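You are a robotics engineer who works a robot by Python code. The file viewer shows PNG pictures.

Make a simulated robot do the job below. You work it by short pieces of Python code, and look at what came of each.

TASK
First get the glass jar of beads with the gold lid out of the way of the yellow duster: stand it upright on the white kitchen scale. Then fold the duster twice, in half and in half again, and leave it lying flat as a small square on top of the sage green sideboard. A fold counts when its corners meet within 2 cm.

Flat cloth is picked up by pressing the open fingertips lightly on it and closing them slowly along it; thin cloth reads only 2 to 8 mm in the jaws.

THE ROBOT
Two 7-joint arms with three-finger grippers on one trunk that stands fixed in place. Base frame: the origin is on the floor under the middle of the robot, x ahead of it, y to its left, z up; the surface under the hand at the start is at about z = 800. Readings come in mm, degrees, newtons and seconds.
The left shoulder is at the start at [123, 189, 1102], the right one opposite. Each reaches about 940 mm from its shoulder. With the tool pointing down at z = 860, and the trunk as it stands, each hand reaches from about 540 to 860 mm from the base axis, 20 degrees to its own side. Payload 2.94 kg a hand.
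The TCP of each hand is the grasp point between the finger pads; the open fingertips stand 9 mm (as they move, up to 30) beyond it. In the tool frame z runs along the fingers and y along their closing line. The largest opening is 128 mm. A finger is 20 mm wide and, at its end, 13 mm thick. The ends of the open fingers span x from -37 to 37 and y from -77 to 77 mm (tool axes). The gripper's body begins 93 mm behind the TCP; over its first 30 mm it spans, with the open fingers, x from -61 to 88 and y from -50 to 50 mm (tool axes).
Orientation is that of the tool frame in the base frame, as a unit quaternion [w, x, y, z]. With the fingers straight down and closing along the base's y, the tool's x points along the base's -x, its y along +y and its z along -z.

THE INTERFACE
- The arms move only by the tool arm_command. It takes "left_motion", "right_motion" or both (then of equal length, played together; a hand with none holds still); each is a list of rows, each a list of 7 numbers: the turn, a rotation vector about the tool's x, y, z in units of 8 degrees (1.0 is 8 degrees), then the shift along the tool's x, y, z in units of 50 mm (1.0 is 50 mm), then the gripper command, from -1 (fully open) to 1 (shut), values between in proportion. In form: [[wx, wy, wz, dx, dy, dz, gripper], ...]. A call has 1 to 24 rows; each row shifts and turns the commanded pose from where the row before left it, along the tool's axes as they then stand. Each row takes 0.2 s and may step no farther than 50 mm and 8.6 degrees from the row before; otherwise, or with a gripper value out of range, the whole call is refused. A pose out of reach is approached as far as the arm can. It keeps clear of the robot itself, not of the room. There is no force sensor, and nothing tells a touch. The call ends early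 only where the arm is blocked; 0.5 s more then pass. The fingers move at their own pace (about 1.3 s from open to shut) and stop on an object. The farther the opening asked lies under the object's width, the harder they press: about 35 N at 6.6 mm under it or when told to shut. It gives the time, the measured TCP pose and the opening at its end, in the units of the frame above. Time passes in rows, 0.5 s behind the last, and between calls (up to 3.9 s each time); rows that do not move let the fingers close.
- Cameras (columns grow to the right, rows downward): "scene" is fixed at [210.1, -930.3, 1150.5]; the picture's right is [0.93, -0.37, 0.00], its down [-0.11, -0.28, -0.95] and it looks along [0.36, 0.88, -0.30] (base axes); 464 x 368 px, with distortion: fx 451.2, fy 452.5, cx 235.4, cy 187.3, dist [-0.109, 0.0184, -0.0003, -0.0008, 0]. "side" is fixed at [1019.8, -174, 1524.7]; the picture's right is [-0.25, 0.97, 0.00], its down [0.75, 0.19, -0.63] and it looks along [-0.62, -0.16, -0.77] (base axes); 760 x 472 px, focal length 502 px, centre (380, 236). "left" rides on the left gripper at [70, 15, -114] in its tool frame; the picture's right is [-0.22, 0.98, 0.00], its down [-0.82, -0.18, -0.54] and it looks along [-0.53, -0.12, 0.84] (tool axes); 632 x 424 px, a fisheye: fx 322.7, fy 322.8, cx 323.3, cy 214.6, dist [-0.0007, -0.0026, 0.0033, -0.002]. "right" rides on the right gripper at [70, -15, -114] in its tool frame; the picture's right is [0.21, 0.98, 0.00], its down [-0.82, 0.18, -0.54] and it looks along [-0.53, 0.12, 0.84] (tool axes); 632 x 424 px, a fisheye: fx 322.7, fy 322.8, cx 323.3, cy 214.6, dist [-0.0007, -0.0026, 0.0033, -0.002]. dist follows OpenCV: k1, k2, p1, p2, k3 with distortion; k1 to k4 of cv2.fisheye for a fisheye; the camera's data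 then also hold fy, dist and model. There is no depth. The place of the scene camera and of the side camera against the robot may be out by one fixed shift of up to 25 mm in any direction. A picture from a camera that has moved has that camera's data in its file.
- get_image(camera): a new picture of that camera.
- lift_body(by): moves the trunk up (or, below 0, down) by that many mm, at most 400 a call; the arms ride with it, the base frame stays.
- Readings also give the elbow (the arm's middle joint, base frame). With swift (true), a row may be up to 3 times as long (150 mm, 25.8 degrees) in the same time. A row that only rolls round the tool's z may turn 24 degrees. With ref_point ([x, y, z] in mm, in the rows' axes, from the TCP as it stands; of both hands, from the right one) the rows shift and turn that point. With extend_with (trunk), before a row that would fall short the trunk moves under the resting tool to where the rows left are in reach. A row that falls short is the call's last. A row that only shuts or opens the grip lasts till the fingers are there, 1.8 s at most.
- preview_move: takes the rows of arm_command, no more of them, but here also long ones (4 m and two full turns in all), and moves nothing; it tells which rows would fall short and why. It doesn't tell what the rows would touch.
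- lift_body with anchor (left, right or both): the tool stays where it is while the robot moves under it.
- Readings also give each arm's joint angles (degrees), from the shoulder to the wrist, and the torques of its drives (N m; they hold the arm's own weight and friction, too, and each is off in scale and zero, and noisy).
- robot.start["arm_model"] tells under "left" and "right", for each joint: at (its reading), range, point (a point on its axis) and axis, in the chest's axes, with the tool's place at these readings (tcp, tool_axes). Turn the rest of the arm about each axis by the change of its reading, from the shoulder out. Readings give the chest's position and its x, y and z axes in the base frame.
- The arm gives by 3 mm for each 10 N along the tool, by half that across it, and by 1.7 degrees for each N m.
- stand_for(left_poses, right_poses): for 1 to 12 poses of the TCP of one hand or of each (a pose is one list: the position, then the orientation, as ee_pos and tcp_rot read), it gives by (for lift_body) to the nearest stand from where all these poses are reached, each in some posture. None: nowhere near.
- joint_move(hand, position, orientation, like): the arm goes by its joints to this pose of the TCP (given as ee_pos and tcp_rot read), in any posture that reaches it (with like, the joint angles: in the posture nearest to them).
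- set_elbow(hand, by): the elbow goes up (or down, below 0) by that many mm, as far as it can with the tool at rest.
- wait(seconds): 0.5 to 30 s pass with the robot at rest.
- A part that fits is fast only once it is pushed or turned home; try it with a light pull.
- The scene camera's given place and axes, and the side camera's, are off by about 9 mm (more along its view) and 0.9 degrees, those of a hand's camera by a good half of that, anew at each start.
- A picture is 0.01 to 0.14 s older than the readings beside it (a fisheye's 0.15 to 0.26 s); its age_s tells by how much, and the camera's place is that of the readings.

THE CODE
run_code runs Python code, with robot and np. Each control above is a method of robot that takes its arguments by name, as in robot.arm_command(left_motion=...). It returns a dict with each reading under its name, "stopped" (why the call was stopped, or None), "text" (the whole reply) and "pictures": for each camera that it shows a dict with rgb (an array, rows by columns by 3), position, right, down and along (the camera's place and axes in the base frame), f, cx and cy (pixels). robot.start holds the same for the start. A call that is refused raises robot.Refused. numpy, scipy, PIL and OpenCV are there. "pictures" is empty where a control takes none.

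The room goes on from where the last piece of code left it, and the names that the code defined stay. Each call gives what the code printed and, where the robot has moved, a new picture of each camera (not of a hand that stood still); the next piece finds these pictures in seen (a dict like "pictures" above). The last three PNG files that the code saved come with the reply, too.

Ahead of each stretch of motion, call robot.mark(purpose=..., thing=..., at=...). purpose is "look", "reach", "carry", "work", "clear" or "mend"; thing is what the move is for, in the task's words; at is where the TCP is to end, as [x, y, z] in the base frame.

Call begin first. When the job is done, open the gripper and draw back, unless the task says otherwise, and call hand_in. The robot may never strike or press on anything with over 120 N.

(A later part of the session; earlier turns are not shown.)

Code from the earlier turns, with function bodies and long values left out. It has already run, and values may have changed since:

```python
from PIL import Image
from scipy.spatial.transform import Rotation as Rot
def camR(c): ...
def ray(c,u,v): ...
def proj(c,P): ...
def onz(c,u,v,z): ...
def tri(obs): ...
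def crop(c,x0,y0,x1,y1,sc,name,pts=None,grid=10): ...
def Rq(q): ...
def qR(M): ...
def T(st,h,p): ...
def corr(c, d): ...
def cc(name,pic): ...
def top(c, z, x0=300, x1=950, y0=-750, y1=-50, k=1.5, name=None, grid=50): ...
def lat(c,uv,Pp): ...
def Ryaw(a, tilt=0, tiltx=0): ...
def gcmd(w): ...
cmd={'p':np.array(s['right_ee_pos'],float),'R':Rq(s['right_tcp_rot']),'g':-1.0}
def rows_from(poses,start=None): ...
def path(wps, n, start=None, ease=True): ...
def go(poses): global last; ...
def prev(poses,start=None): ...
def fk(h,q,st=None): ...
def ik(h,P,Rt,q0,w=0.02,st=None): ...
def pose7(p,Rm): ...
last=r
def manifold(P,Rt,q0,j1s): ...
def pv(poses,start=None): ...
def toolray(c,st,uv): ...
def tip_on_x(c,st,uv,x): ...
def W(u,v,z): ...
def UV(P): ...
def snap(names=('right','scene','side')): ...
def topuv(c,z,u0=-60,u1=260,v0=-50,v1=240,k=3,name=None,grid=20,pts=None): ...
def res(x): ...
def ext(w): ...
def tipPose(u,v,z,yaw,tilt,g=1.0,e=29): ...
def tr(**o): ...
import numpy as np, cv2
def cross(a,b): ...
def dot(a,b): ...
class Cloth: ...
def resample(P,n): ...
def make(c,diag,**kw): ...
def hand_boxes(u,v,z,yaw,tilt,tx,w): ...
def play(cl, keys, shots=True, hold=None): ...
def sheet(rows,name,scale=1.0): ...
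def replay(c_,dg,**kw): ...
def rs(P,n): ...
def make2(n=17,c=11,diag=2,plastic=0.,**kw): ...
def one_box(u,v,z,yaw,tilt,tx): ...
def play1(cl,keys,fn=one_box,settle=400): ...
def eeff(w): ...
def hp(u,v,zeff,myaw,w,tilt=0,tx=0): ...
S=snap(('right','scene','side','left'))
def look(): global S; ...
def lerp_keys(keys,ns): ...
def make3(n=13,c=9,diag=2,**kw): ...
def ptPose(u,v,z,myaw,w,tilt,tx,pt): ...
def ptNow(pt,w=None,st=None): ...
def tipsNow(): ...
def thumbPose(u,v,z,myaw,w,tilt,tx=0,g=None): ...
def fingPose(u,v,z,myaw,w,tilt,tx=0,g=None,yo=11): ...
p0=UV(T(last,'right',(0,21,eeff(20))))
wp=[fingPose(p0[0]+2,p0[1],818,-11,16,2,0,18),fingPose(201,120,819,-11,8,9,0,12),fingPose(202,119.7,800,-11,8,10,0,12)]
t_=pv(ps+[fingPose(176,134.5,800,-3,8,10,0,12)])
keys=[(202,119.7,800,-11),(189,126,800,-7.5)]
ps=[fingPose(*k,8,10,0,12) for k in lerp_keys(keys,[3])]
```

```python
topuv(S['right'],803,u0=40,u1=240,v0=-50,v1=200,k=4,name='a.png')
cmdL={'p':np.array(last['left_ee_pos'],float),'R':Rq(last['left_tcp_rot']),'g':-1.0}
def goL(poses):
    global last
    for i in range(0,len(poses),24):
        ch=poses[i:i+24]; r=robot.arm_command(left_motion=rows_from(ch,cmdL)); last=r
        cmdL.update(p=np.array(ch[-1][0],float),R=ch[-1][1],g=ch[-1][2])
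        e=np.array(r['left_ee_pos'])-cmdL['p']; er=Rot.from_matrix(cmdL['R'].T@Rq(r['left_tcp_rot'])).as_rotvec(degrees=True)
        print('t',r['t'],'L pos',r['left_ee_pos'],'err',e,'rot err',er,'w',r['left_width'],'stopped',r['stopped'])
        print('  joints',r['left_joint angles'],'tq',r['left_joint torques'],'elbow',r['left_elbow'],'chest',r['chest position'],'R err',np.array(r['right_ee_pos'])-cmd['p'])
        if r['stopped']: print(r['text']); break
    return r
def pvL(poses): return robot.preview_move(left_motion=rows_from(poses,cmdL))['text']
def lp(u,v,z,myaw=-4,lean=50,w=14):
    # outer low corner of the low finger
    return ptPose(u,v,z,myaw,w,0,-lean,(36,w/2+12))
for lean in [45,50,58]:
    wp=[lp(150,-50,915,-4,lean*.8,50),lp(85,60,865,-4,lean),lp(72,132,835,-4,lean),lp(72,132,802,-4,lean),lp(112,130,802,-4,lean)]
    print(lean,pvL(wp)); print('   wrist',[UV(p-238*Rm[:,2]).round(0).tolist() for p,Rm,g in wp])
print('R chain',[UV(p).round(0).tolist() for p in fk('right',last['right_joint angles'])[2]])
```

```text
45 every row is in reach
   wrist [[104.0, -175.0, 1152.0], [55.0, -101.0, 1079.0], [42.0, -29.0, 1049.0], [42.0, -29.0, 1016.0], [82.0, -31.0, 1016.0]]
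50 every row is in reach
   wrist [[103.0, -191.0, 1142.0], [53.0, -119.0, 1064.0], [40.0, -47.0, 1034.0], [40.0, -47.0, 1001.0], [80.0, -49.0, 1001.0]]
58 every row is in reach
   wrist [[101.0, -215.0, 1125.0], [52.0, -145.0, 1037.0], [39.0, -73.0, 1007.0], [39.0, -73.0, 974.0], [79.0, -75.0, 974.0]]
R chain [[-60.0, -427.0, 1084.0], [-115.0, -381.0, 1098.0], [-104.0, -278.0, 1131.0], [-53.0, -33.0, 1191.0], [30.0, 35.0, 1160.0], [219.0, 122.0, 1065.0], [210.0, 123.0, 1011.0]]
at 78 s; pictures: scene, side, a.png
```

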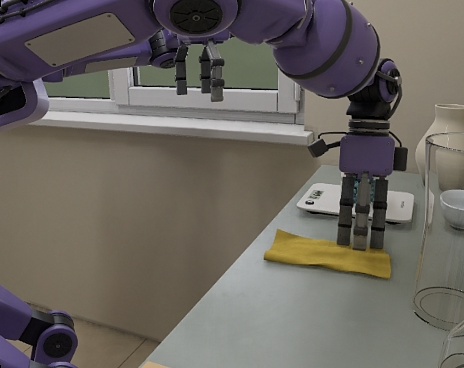

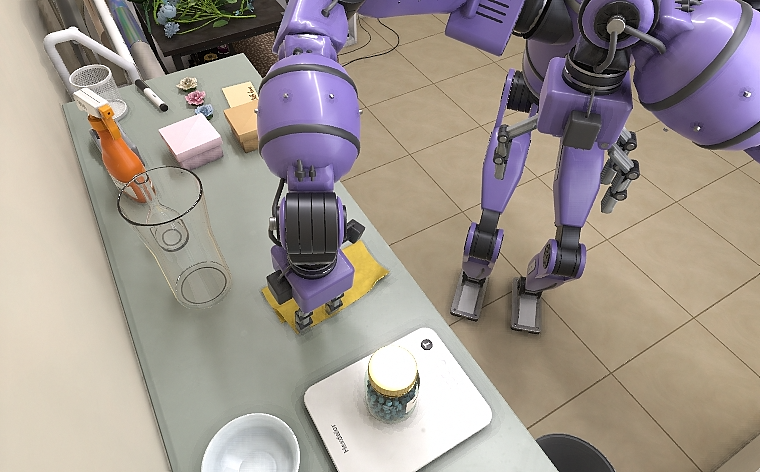

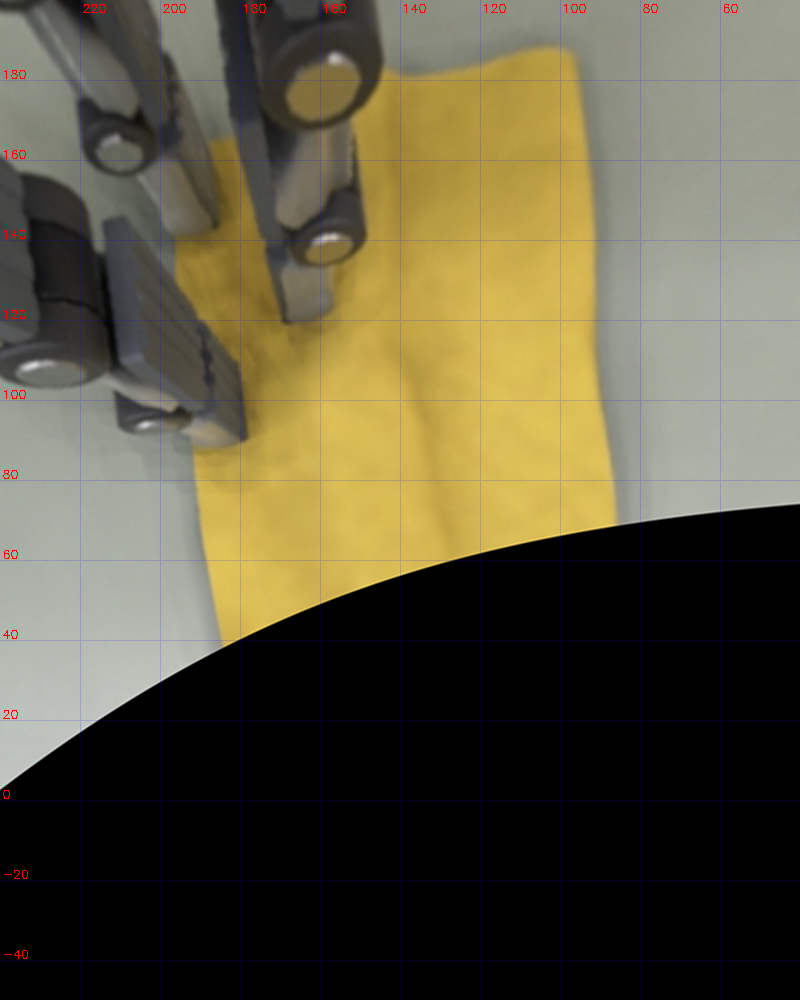

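```python
wp=[lp(150,-55,915,-4,46,50),lp(84,60,860,-4,55),lp(76,128,828,-4,55),lp(77,132,809,-4,55)]
ps=path(wp,24,start=cmdL)
a=np.array(rows_from(ps,cmdL)); print(np.linalg.norm(a[:,3:6],axis=1).max()*50,np.linalg.norm(a[:,:3],axis=1).max()*8)
t_=pvL(ps); print(t_)
robot.mark(purpose='mend',thing='yellow duster',at=[float(a) for a in ps[-1][0]])
if t_.startswith('every'):
    r=goL(ps); S=snap(('right','scene','side','left')); crop(S['scene'],245,170,410,310,7,'b.png')
```

```text
26.142634787530262 5.68519526227066
every row is in reach
t 83.2 L pos [558.1, -455.2, 853.0] err [ 1.32 -2.35 -1.76] rot err [ 0.14 -0.26 -0.02] w 13.6 stopped None
  joints [121.2, 0.9, -85.1, 73.1, 29.9, -56.7, 77.5] tq [22.09, 6.07, 9.89, 0.78, -1.2, 0.25, 0.21] elbow [434.2, 10.0, 1045.8] chest [72.5, 1.2, 1098.5] R err [-0.24 -0.68  2.34]
at 83 s; pictures: scene, left, side, b.png
```

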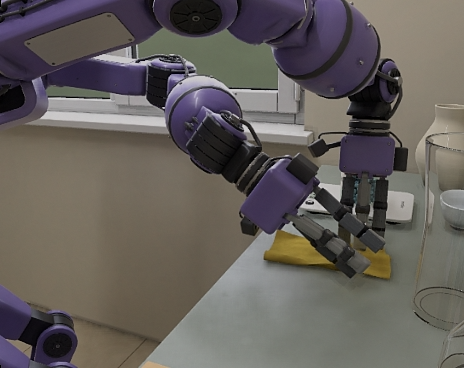

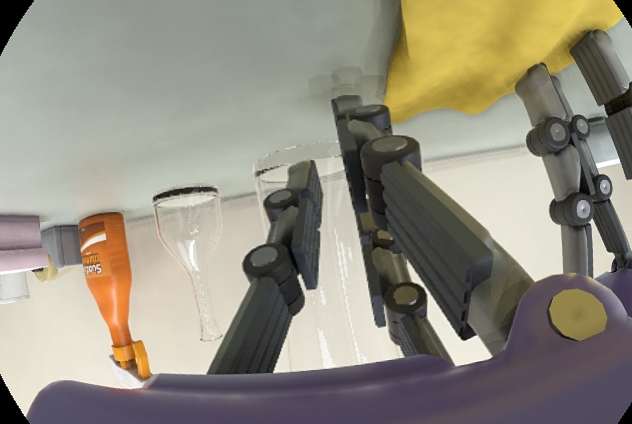

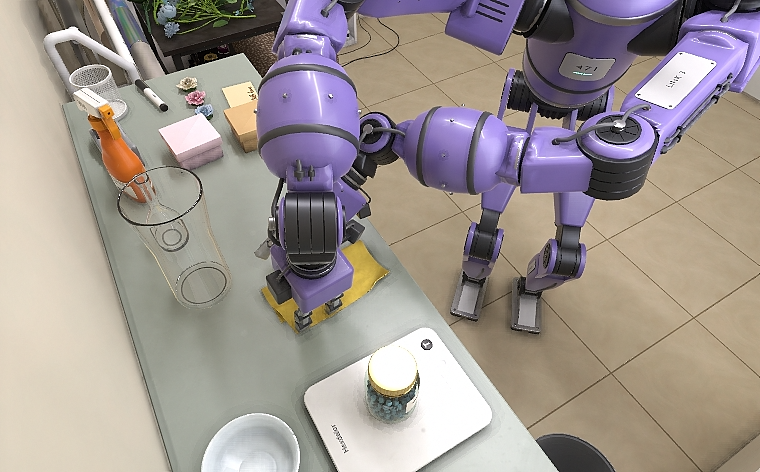

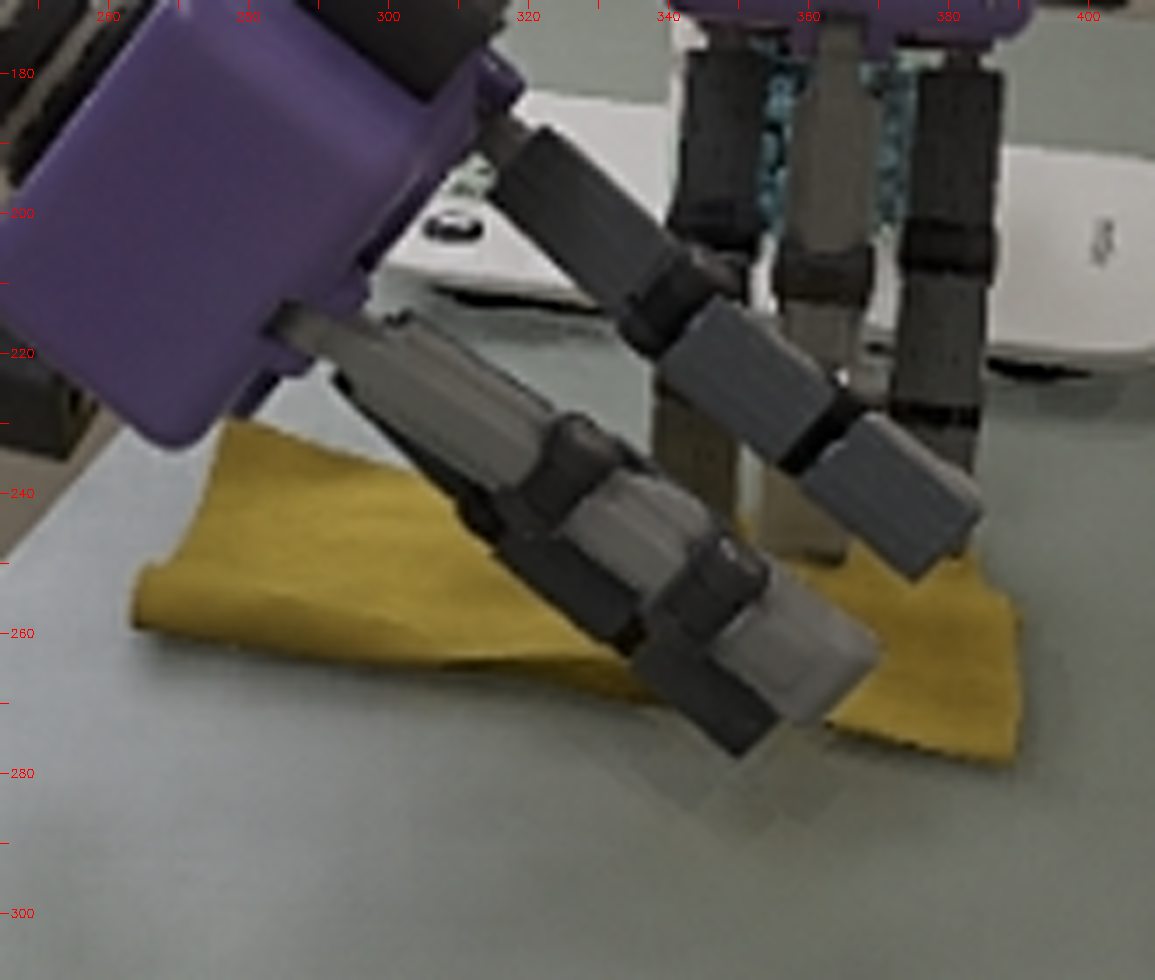

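```python
keys=[(77,132,809),(82,132,801.5),(90,131.5,801.5),(111,130,801.5)]
ps=[lp(*k,-4,55) for k in lerp_keys(keys,[2,2,5])]
robot.mark(purpose='mend',thing='yellow duster',at=[float(a) for a in ps[-1][0]])
r=goL(ps); S=snap(('right','scene','side','left')); crop(S['scene'],245,200,410,300,7,'b.png')
topuv(S['side'],803,u0=60,u1=260,v0=-50,v1=200,k=4,name='a.png'); print(UV(T(last,'left',(36,19,eeff(14)))))
```

```text
t 85.3 L pos [581.1, -430.1, 846.1] err [ 0.81 -1.9  -1.16] rot err [ 0.1  -0.36 -0.  ] w 13.6 stopped None
  joints [120.2, 5.2, -86.0, 75.6, 29.6, -54.7, 77.3] tq [22.34, 6.58, 9.19, 0.56, -0.95, 0.08, 0.2] elbow [450.4, 35.0, 1046.3] chest [72.3, 1.3, 1098.8] R err [-0.24 -0.68  2.34]
[110.27 132.26 800.33]
at 85 s; pictures: scene, left, side, b.png, a.png
```

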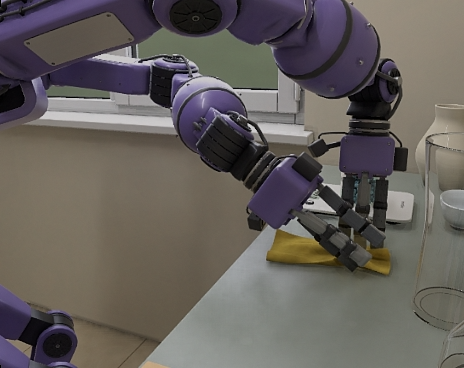

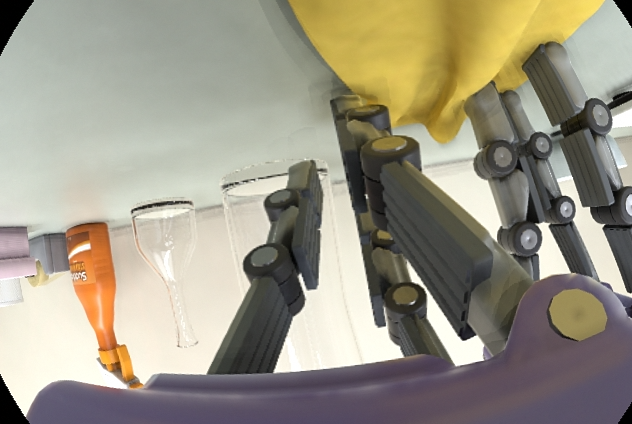

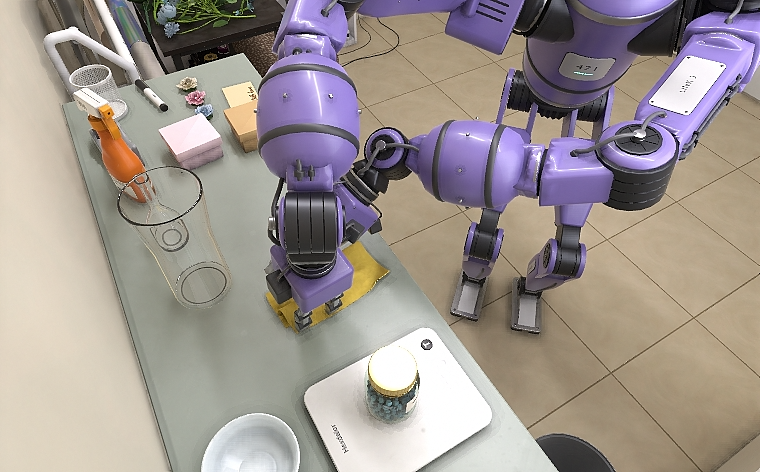

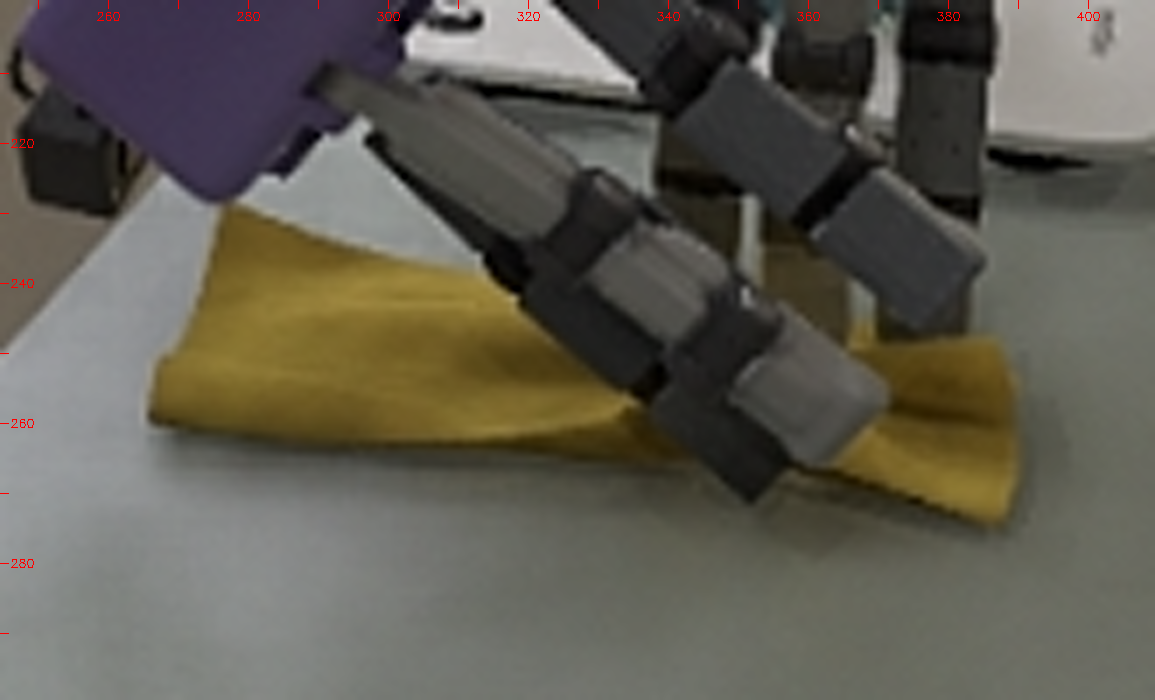

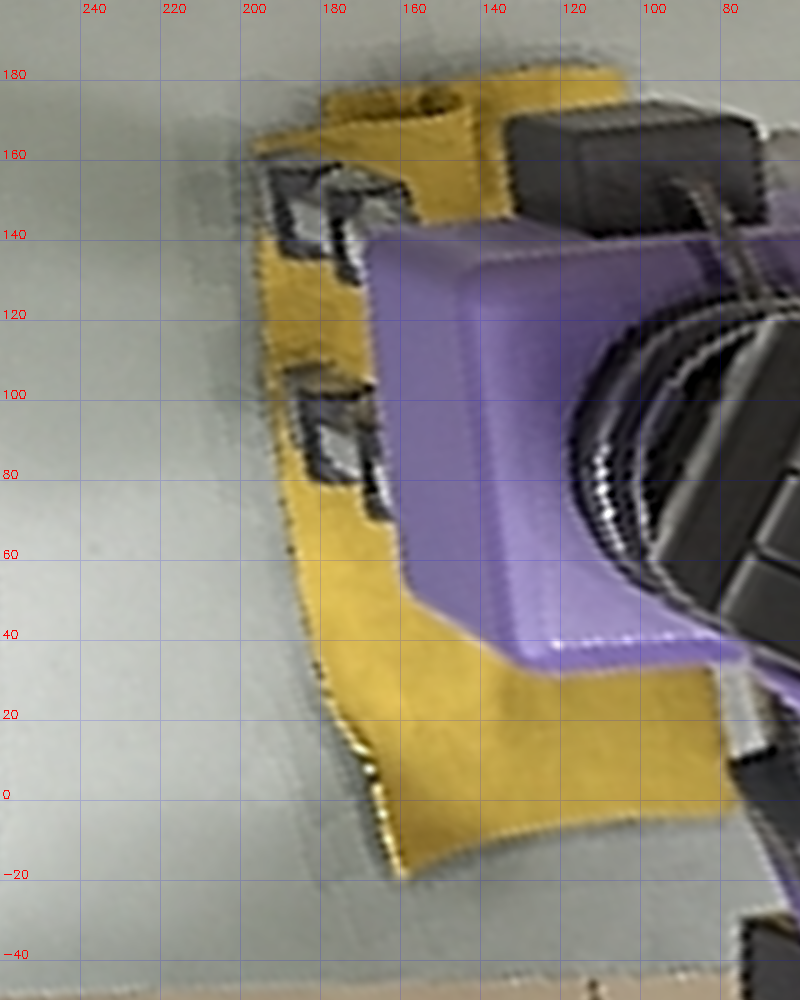

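```python
crop(S['right'],130,0,450,280,4,'a.png')
im=cv2.resize(np.ascontiguousarray(S['left']['rgb'][0:200,270:632]),None,fx=3.5,fy=3.5,interpolation=cv2.INTER_CUBIC)[::-1,::-1]; Image.fromarray(im).save('b.png')
crop(S['side'],255,270,345,345,12,'c.png')
```

```text
at 85 s; pictures: a.png, b.png, c.png
```

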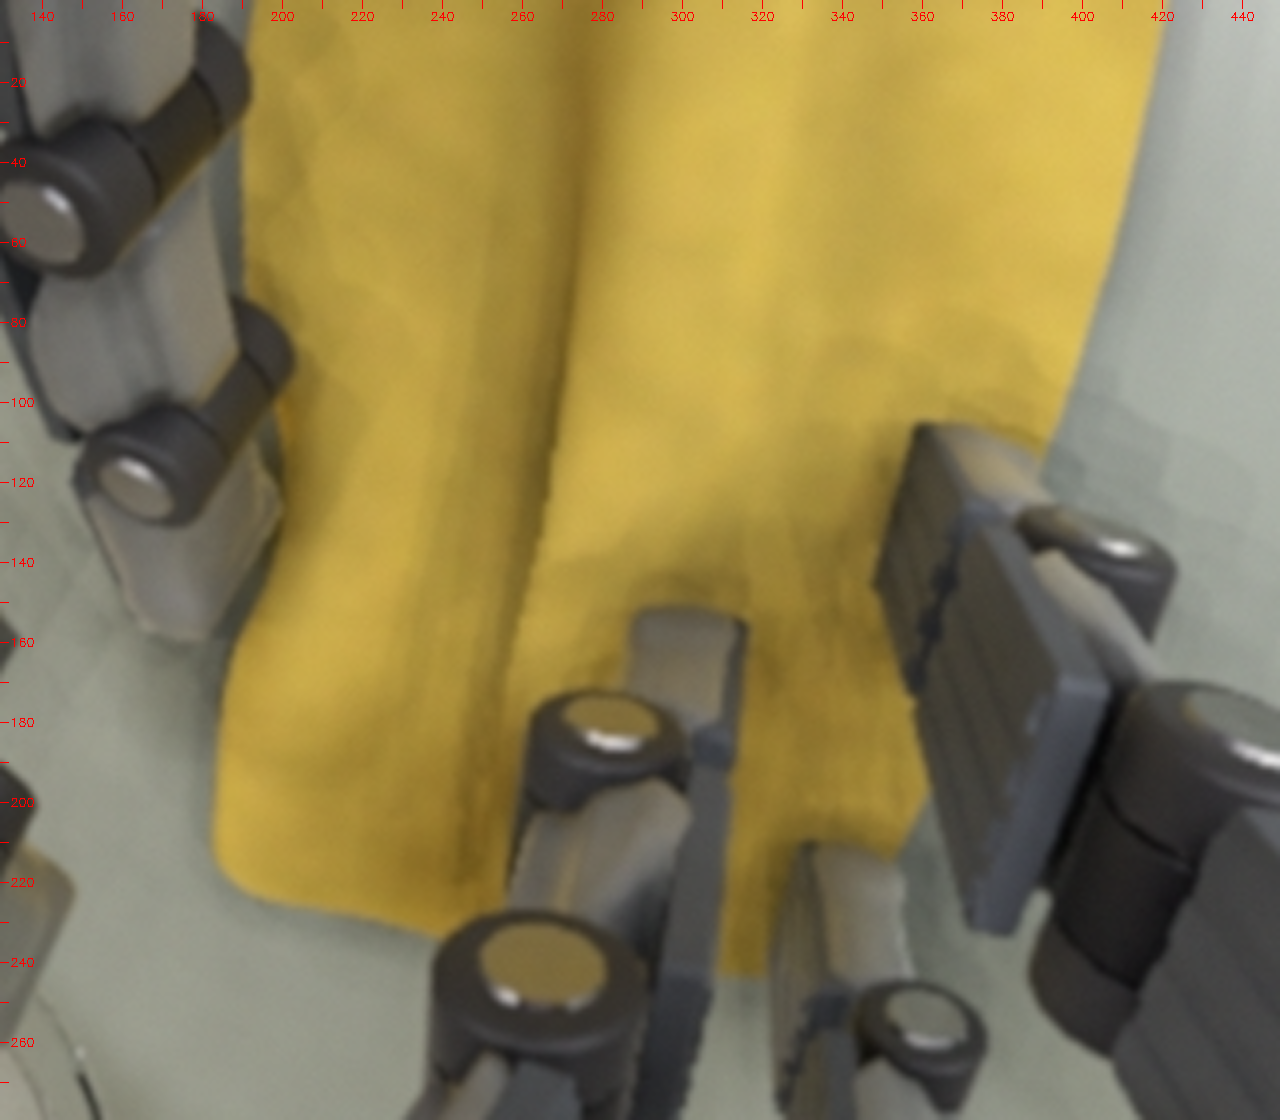

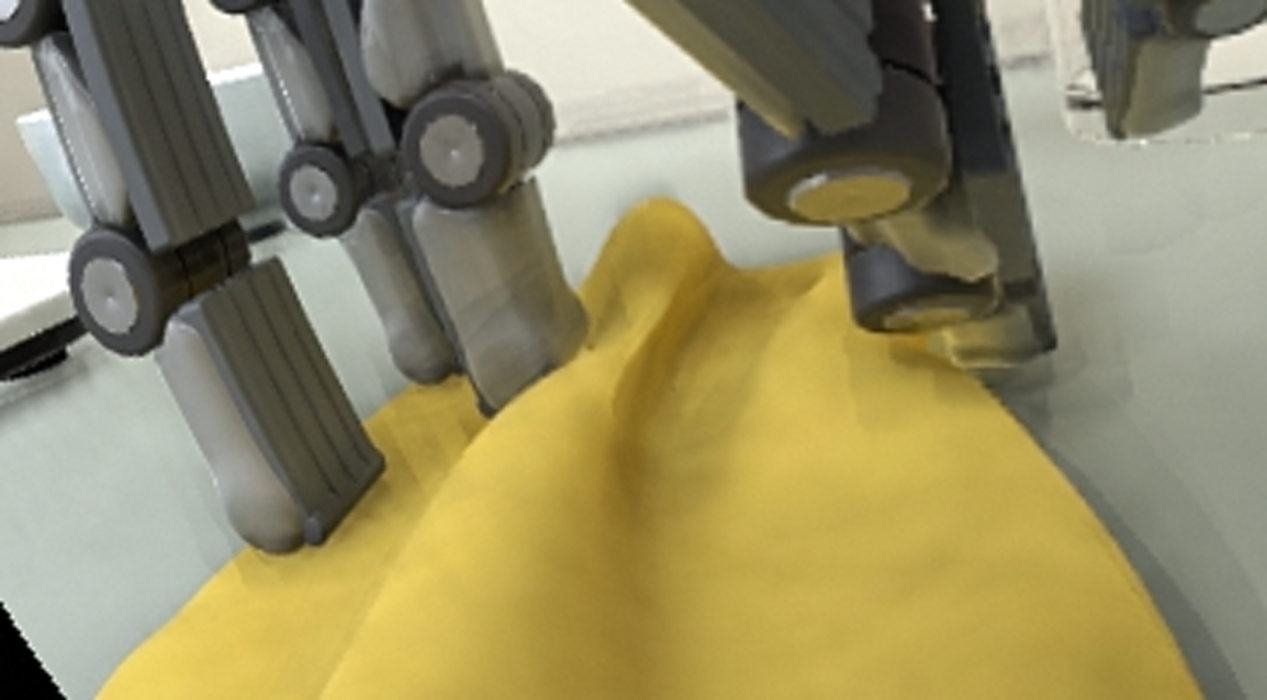

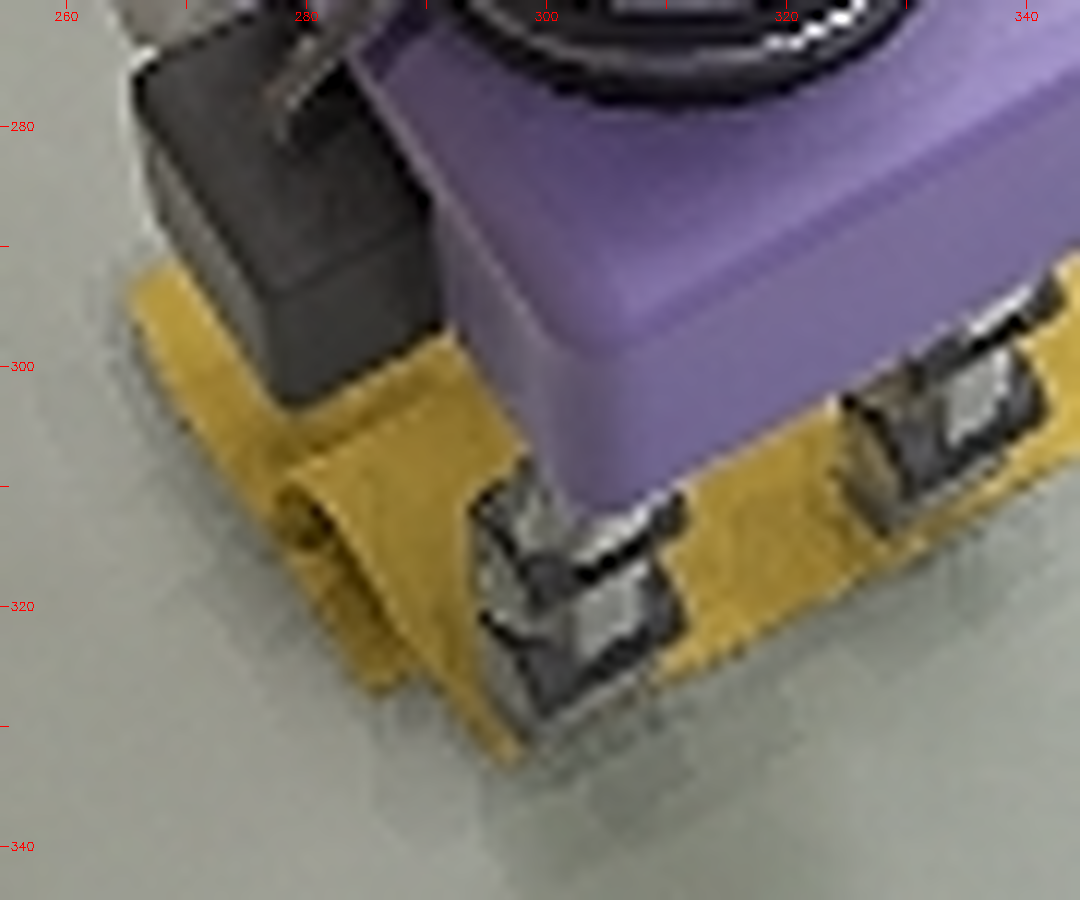

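```python
th=ptNow((0,-11.7/2-6.5)); print(th)
ps=[thumbPose(162,129.5,804,-7,12,4,0,12),thumbPose(162,129.5,802.5,-6.5,12,-2,0,12),thumbPose(162,129.5,802.3,-6,13,-4,0,19),thumbPose(162,129.5,802.3,-6,19,-4,0,24),thumbPose(162,129.5,802.3,-6,24,-3,0,24),
 thumbPose(162,129.5,802.3,-6,24,2,0,24)]
fp=UV(ps[-1][0]+ps[-1][1]@[0,12+4,eeff(24)]); print('finger contact',fp)
ps+=[fingPose(fp[0],fp[1],800.7,-6,24,5,0,24,4),fingPose(fp[0],fp[1],800.7,-6,24,7.5,0,24,4)]
t_=pv(ps); print(t_)
robot.mark(purpose='mend',thing='yellow duster',at=[float(a) for a in ps[-1][0]])
def look2():
    global S
    S=snap(('right','scene','side','left'))
    topuv(S['side'],803,u0=60,u1=240,v0=-40,v1=200,k=4,name='a.png')
    im=cv2.resize(np.ascontiguousarray(S['left']['rgb'][0:200,270:632]),None,fx=3,fy=3,interpolation=cv2.INTER_CUBIC)[::-1,::-1]; Image.fromarray(im).save('b.png')
    crop(S['scene'],245,200,410,300,7,'c.png')
if t_.startswith('every'):
    r=go(ps); tipsNow(); look2()
```

```text
[161.71 129.84 806.67]
finger contact [196.29 125.9  801.1 ]
every row is in reach
t 87.2 pos [646.0, -365.0, 831.5] err [-0.78 -0.97  0.08] rot err [-0.2   0.2  -0.08] w 24.1 stopped None
  joints [-44.2, 144.1, 56.8, 71.6, 115.7, -72.2, 60.3] tq [17.9, -1.71, 7.61, -3.91, -0.13, -0.19, -0.02] elbow [358.3, -411.5, 1193.1] chest [72.6, 1.2, 1098.8]
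thumb [161.07 129.56 805.21]
f+x [194.82  98.82 800.6 ]
f-x [200.51 152.52 800.4 ]
at 87 s; pictures: scene, right, side, a.png, b.png, c.png
```

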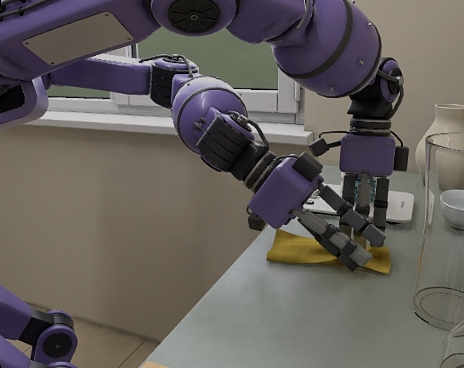

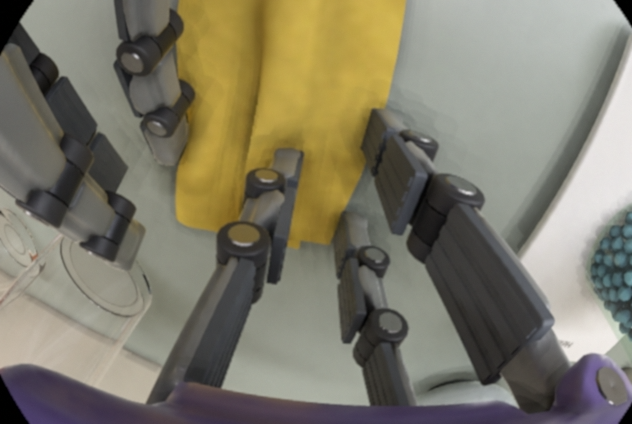

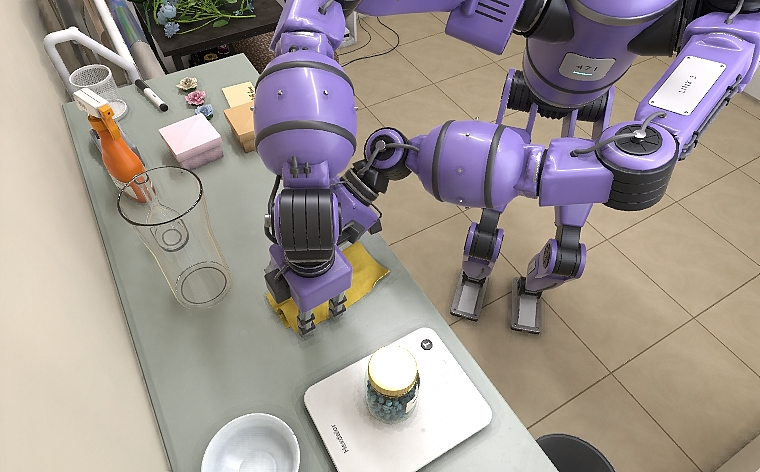

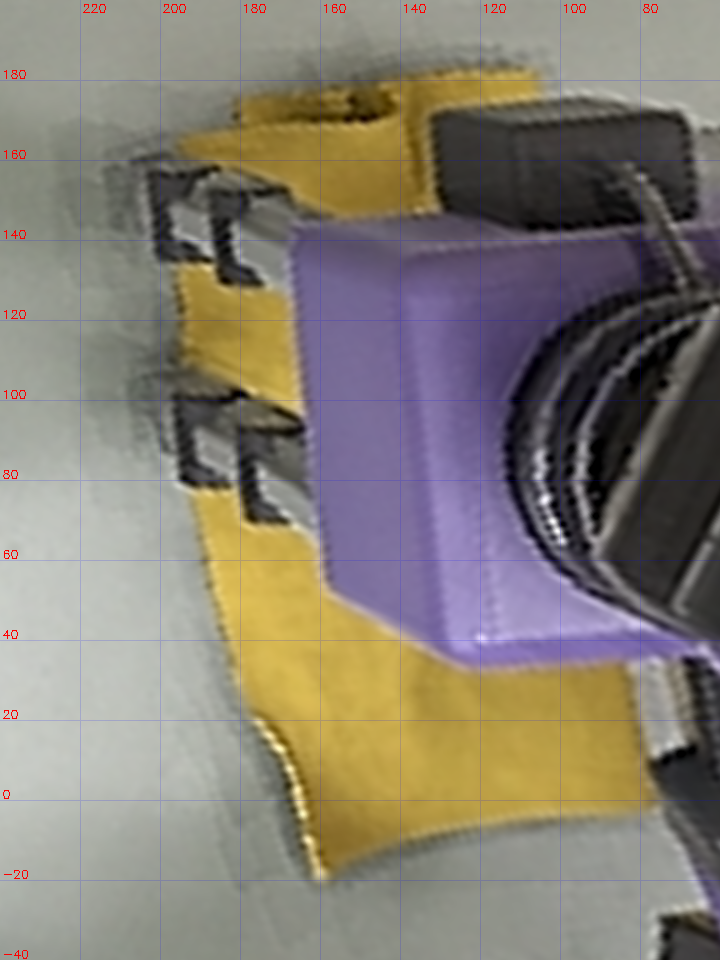

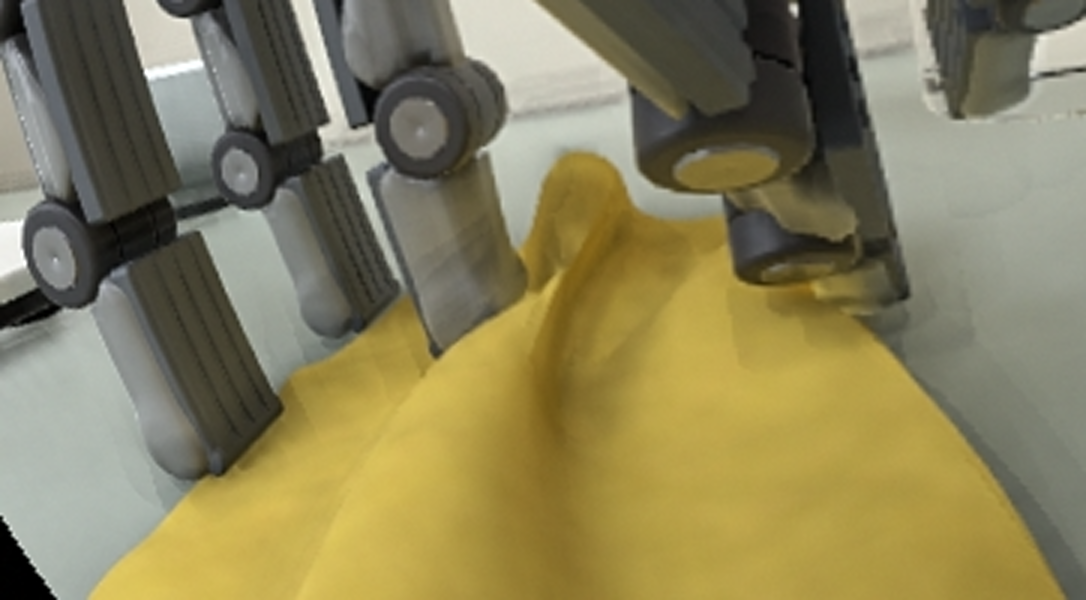

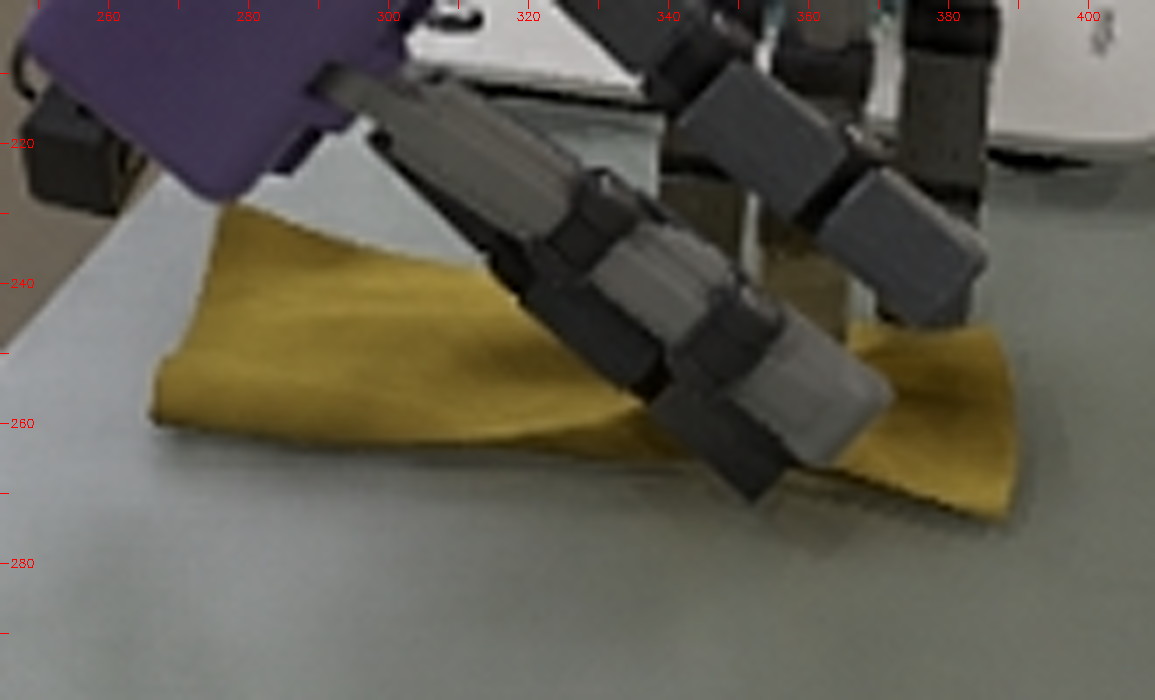

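```python
look()
```

```text
at 87 s; pictures: a.png, b.png, c.png
```

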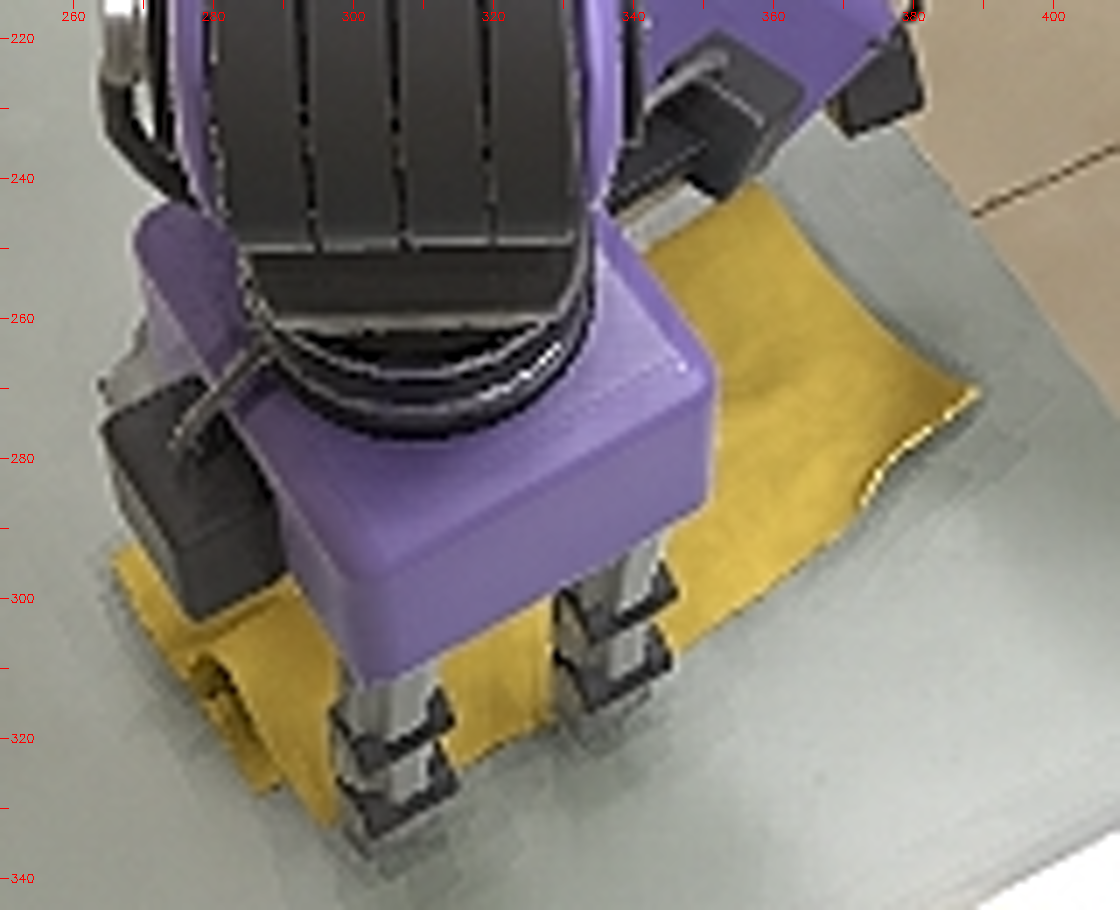

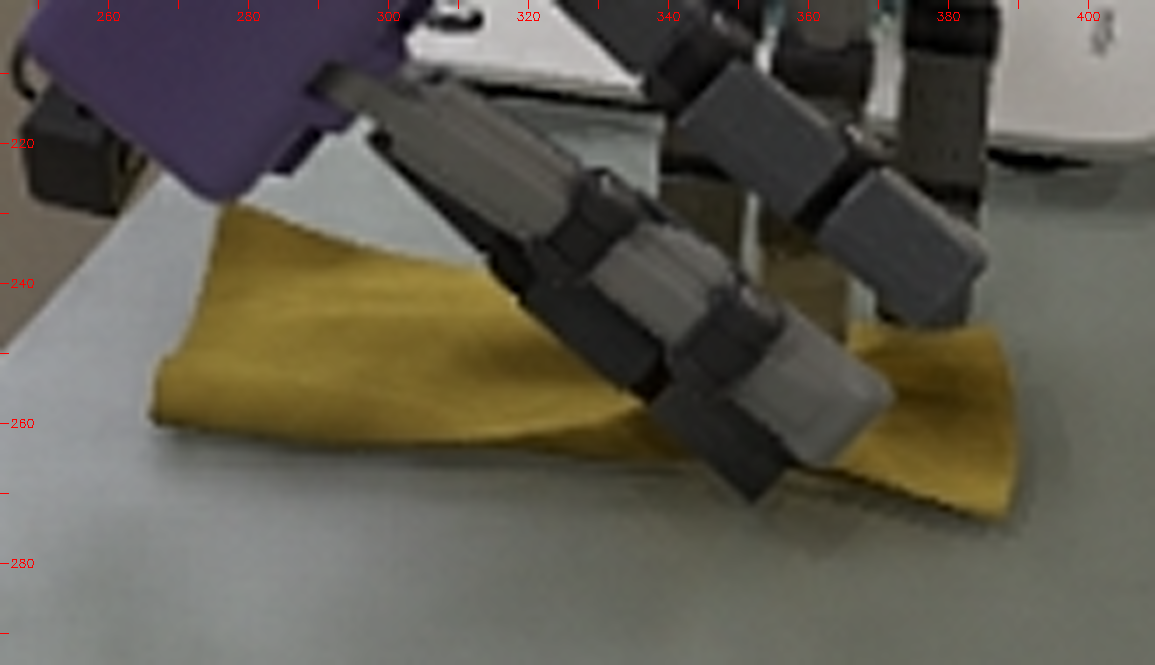

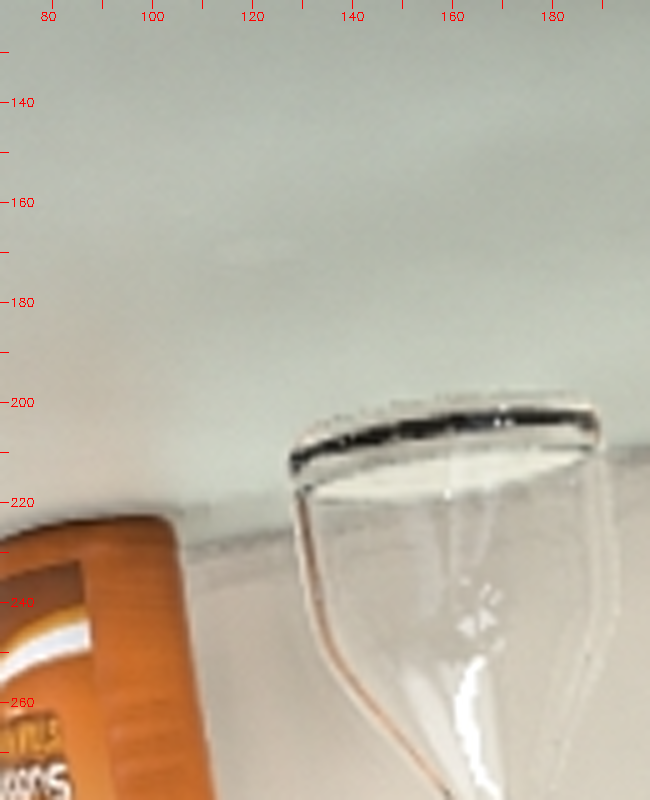

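```python
for n,f in [('left','a.png'),('right','b.png')]:
    Image.fromarray(cv2.resize(np.ascontiguousarray(S[n]['rgb']),None,fx=2,fy=2,interpolation=cv2.INTER_CUBIC)).save(f)
Image.fromarray(cv2.resize(np.ascontiguousarray(S['side']['rgb']),None,fx=1.7,fy=1.7,interpolation=cv2.INTER_CUBIC)).save('c.png')
```

```text
at 87 s; pictures: a.png, b.png, c.png
```

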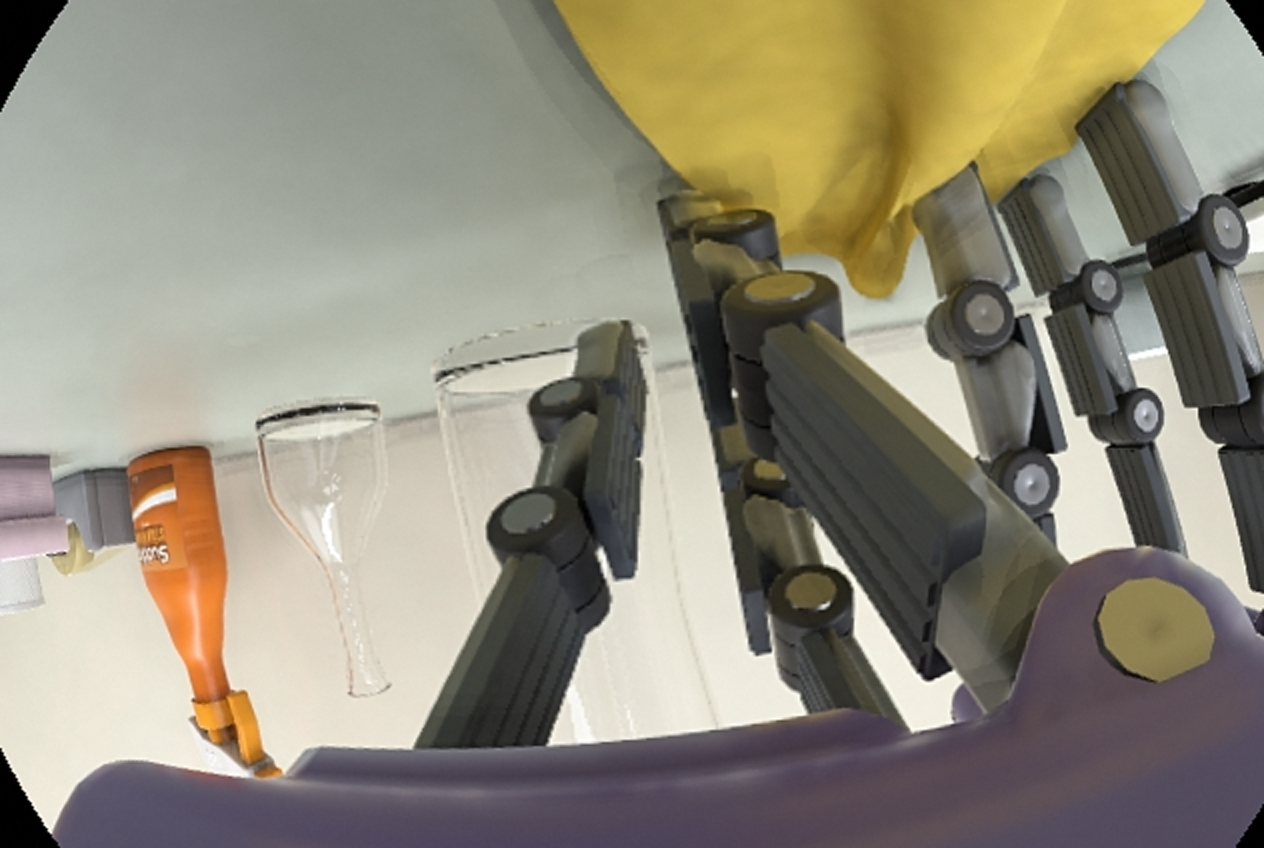

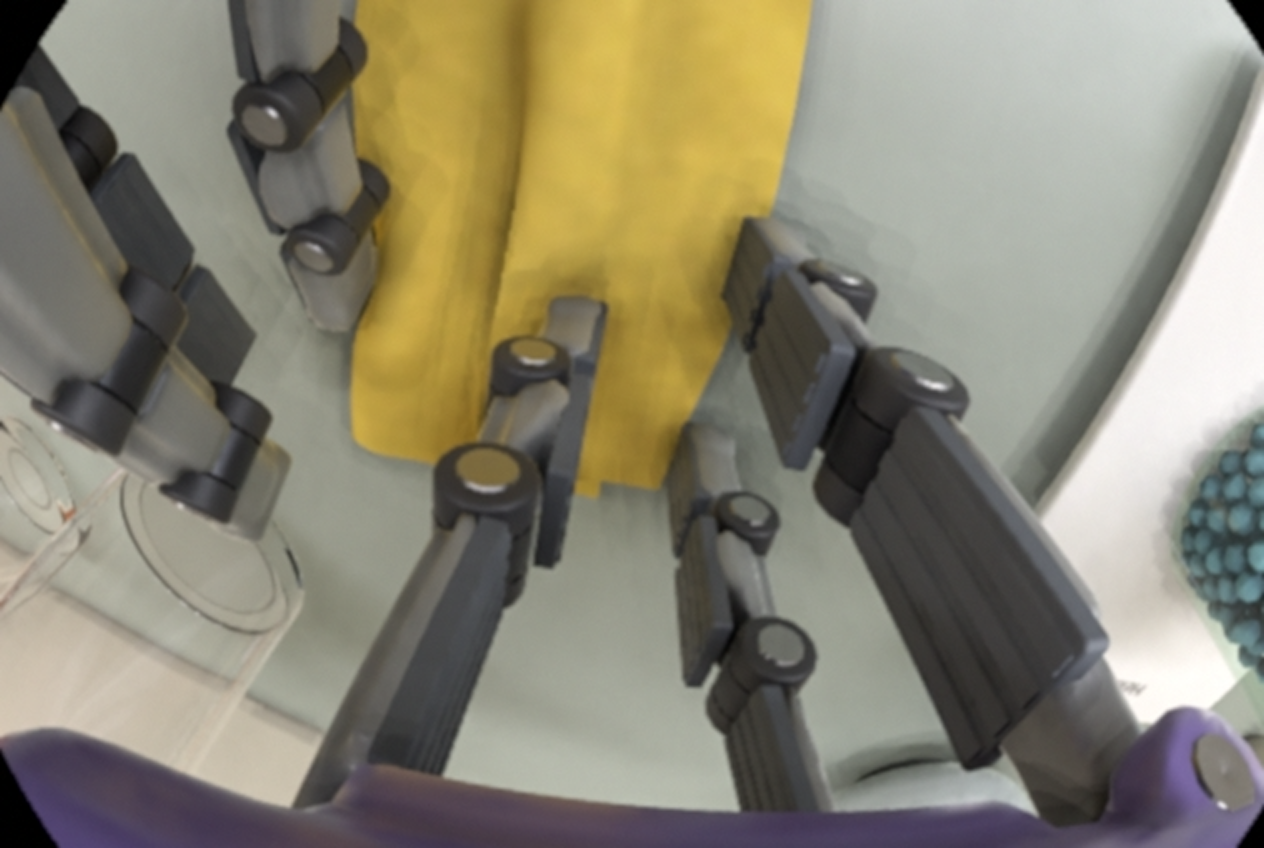

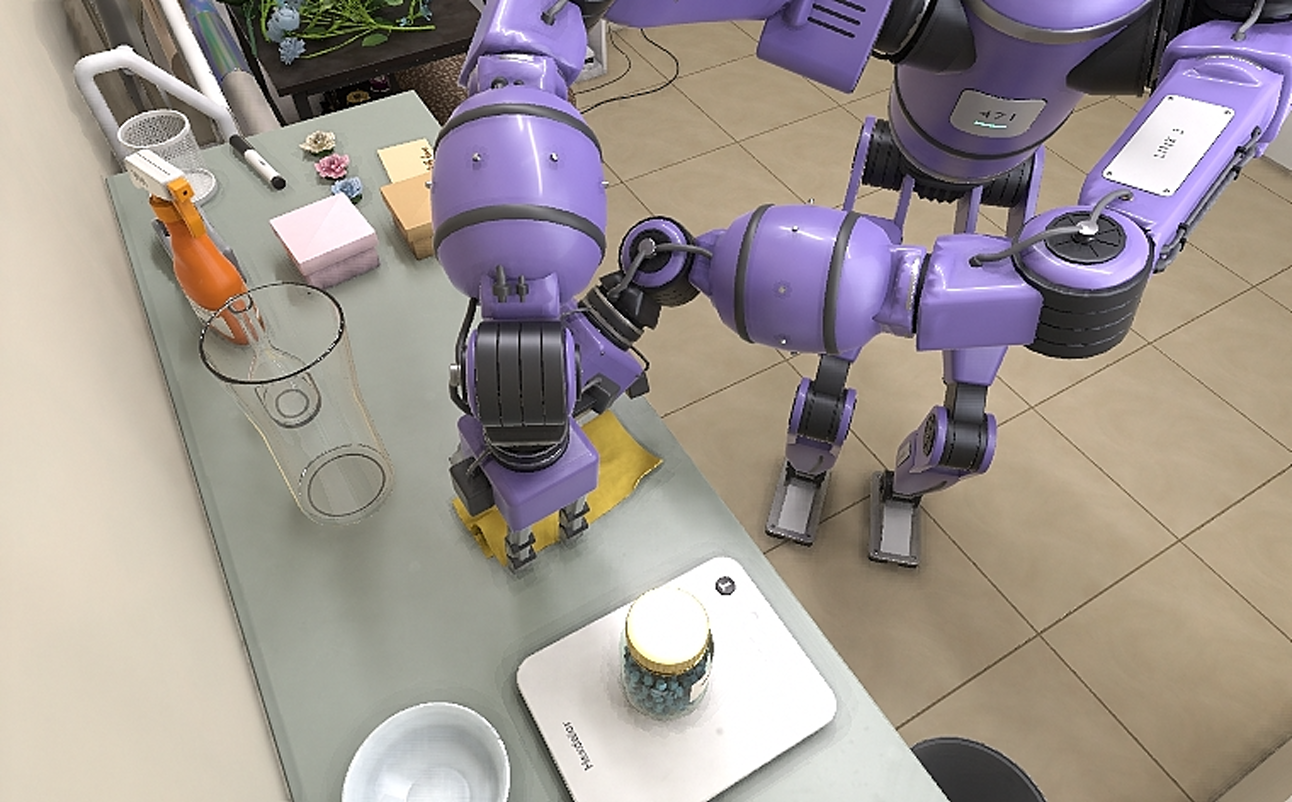

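```python
robot.mark(purpose='mend',thing='yellow duster',at=list(map(float,lp(120,130,801.5,-4,55)[0])))
ps=path([lp(120,130,801.5,-4,55)],3,start=cmdL)
goL(ps)
look()
im=cv2.resize(np.ascontiguousarray(S['left']['rgb'][0:200,270:632]),None,fx=3,fy=3,interpolation=cv2.INTER_CUBIC)[::-1,::-1]; Image.fromarray(im).save('c.png')
```

```text
t 88.2 L pos [588.2, -422.9, 846.2] err [ 1.33 -0.84 -1.06] rot err [ 0.12 -0.21 -0.06] w 13.6 stopped None
  joints [119.9, 6.2, -85.8, 76.0, 29.7, -54.2, 76.8] tq [22.02, 7.1, 9.25, 0.25, -0.84, 0.12, 0.18] elbow [453.2, 44.1, 1047.1] chest [72.4, 1.1, 1098.8] R err [-0.78 -1.07  0.18]
at 88 s; pictures: scene, left, side, a.png, b.png, c.png
```

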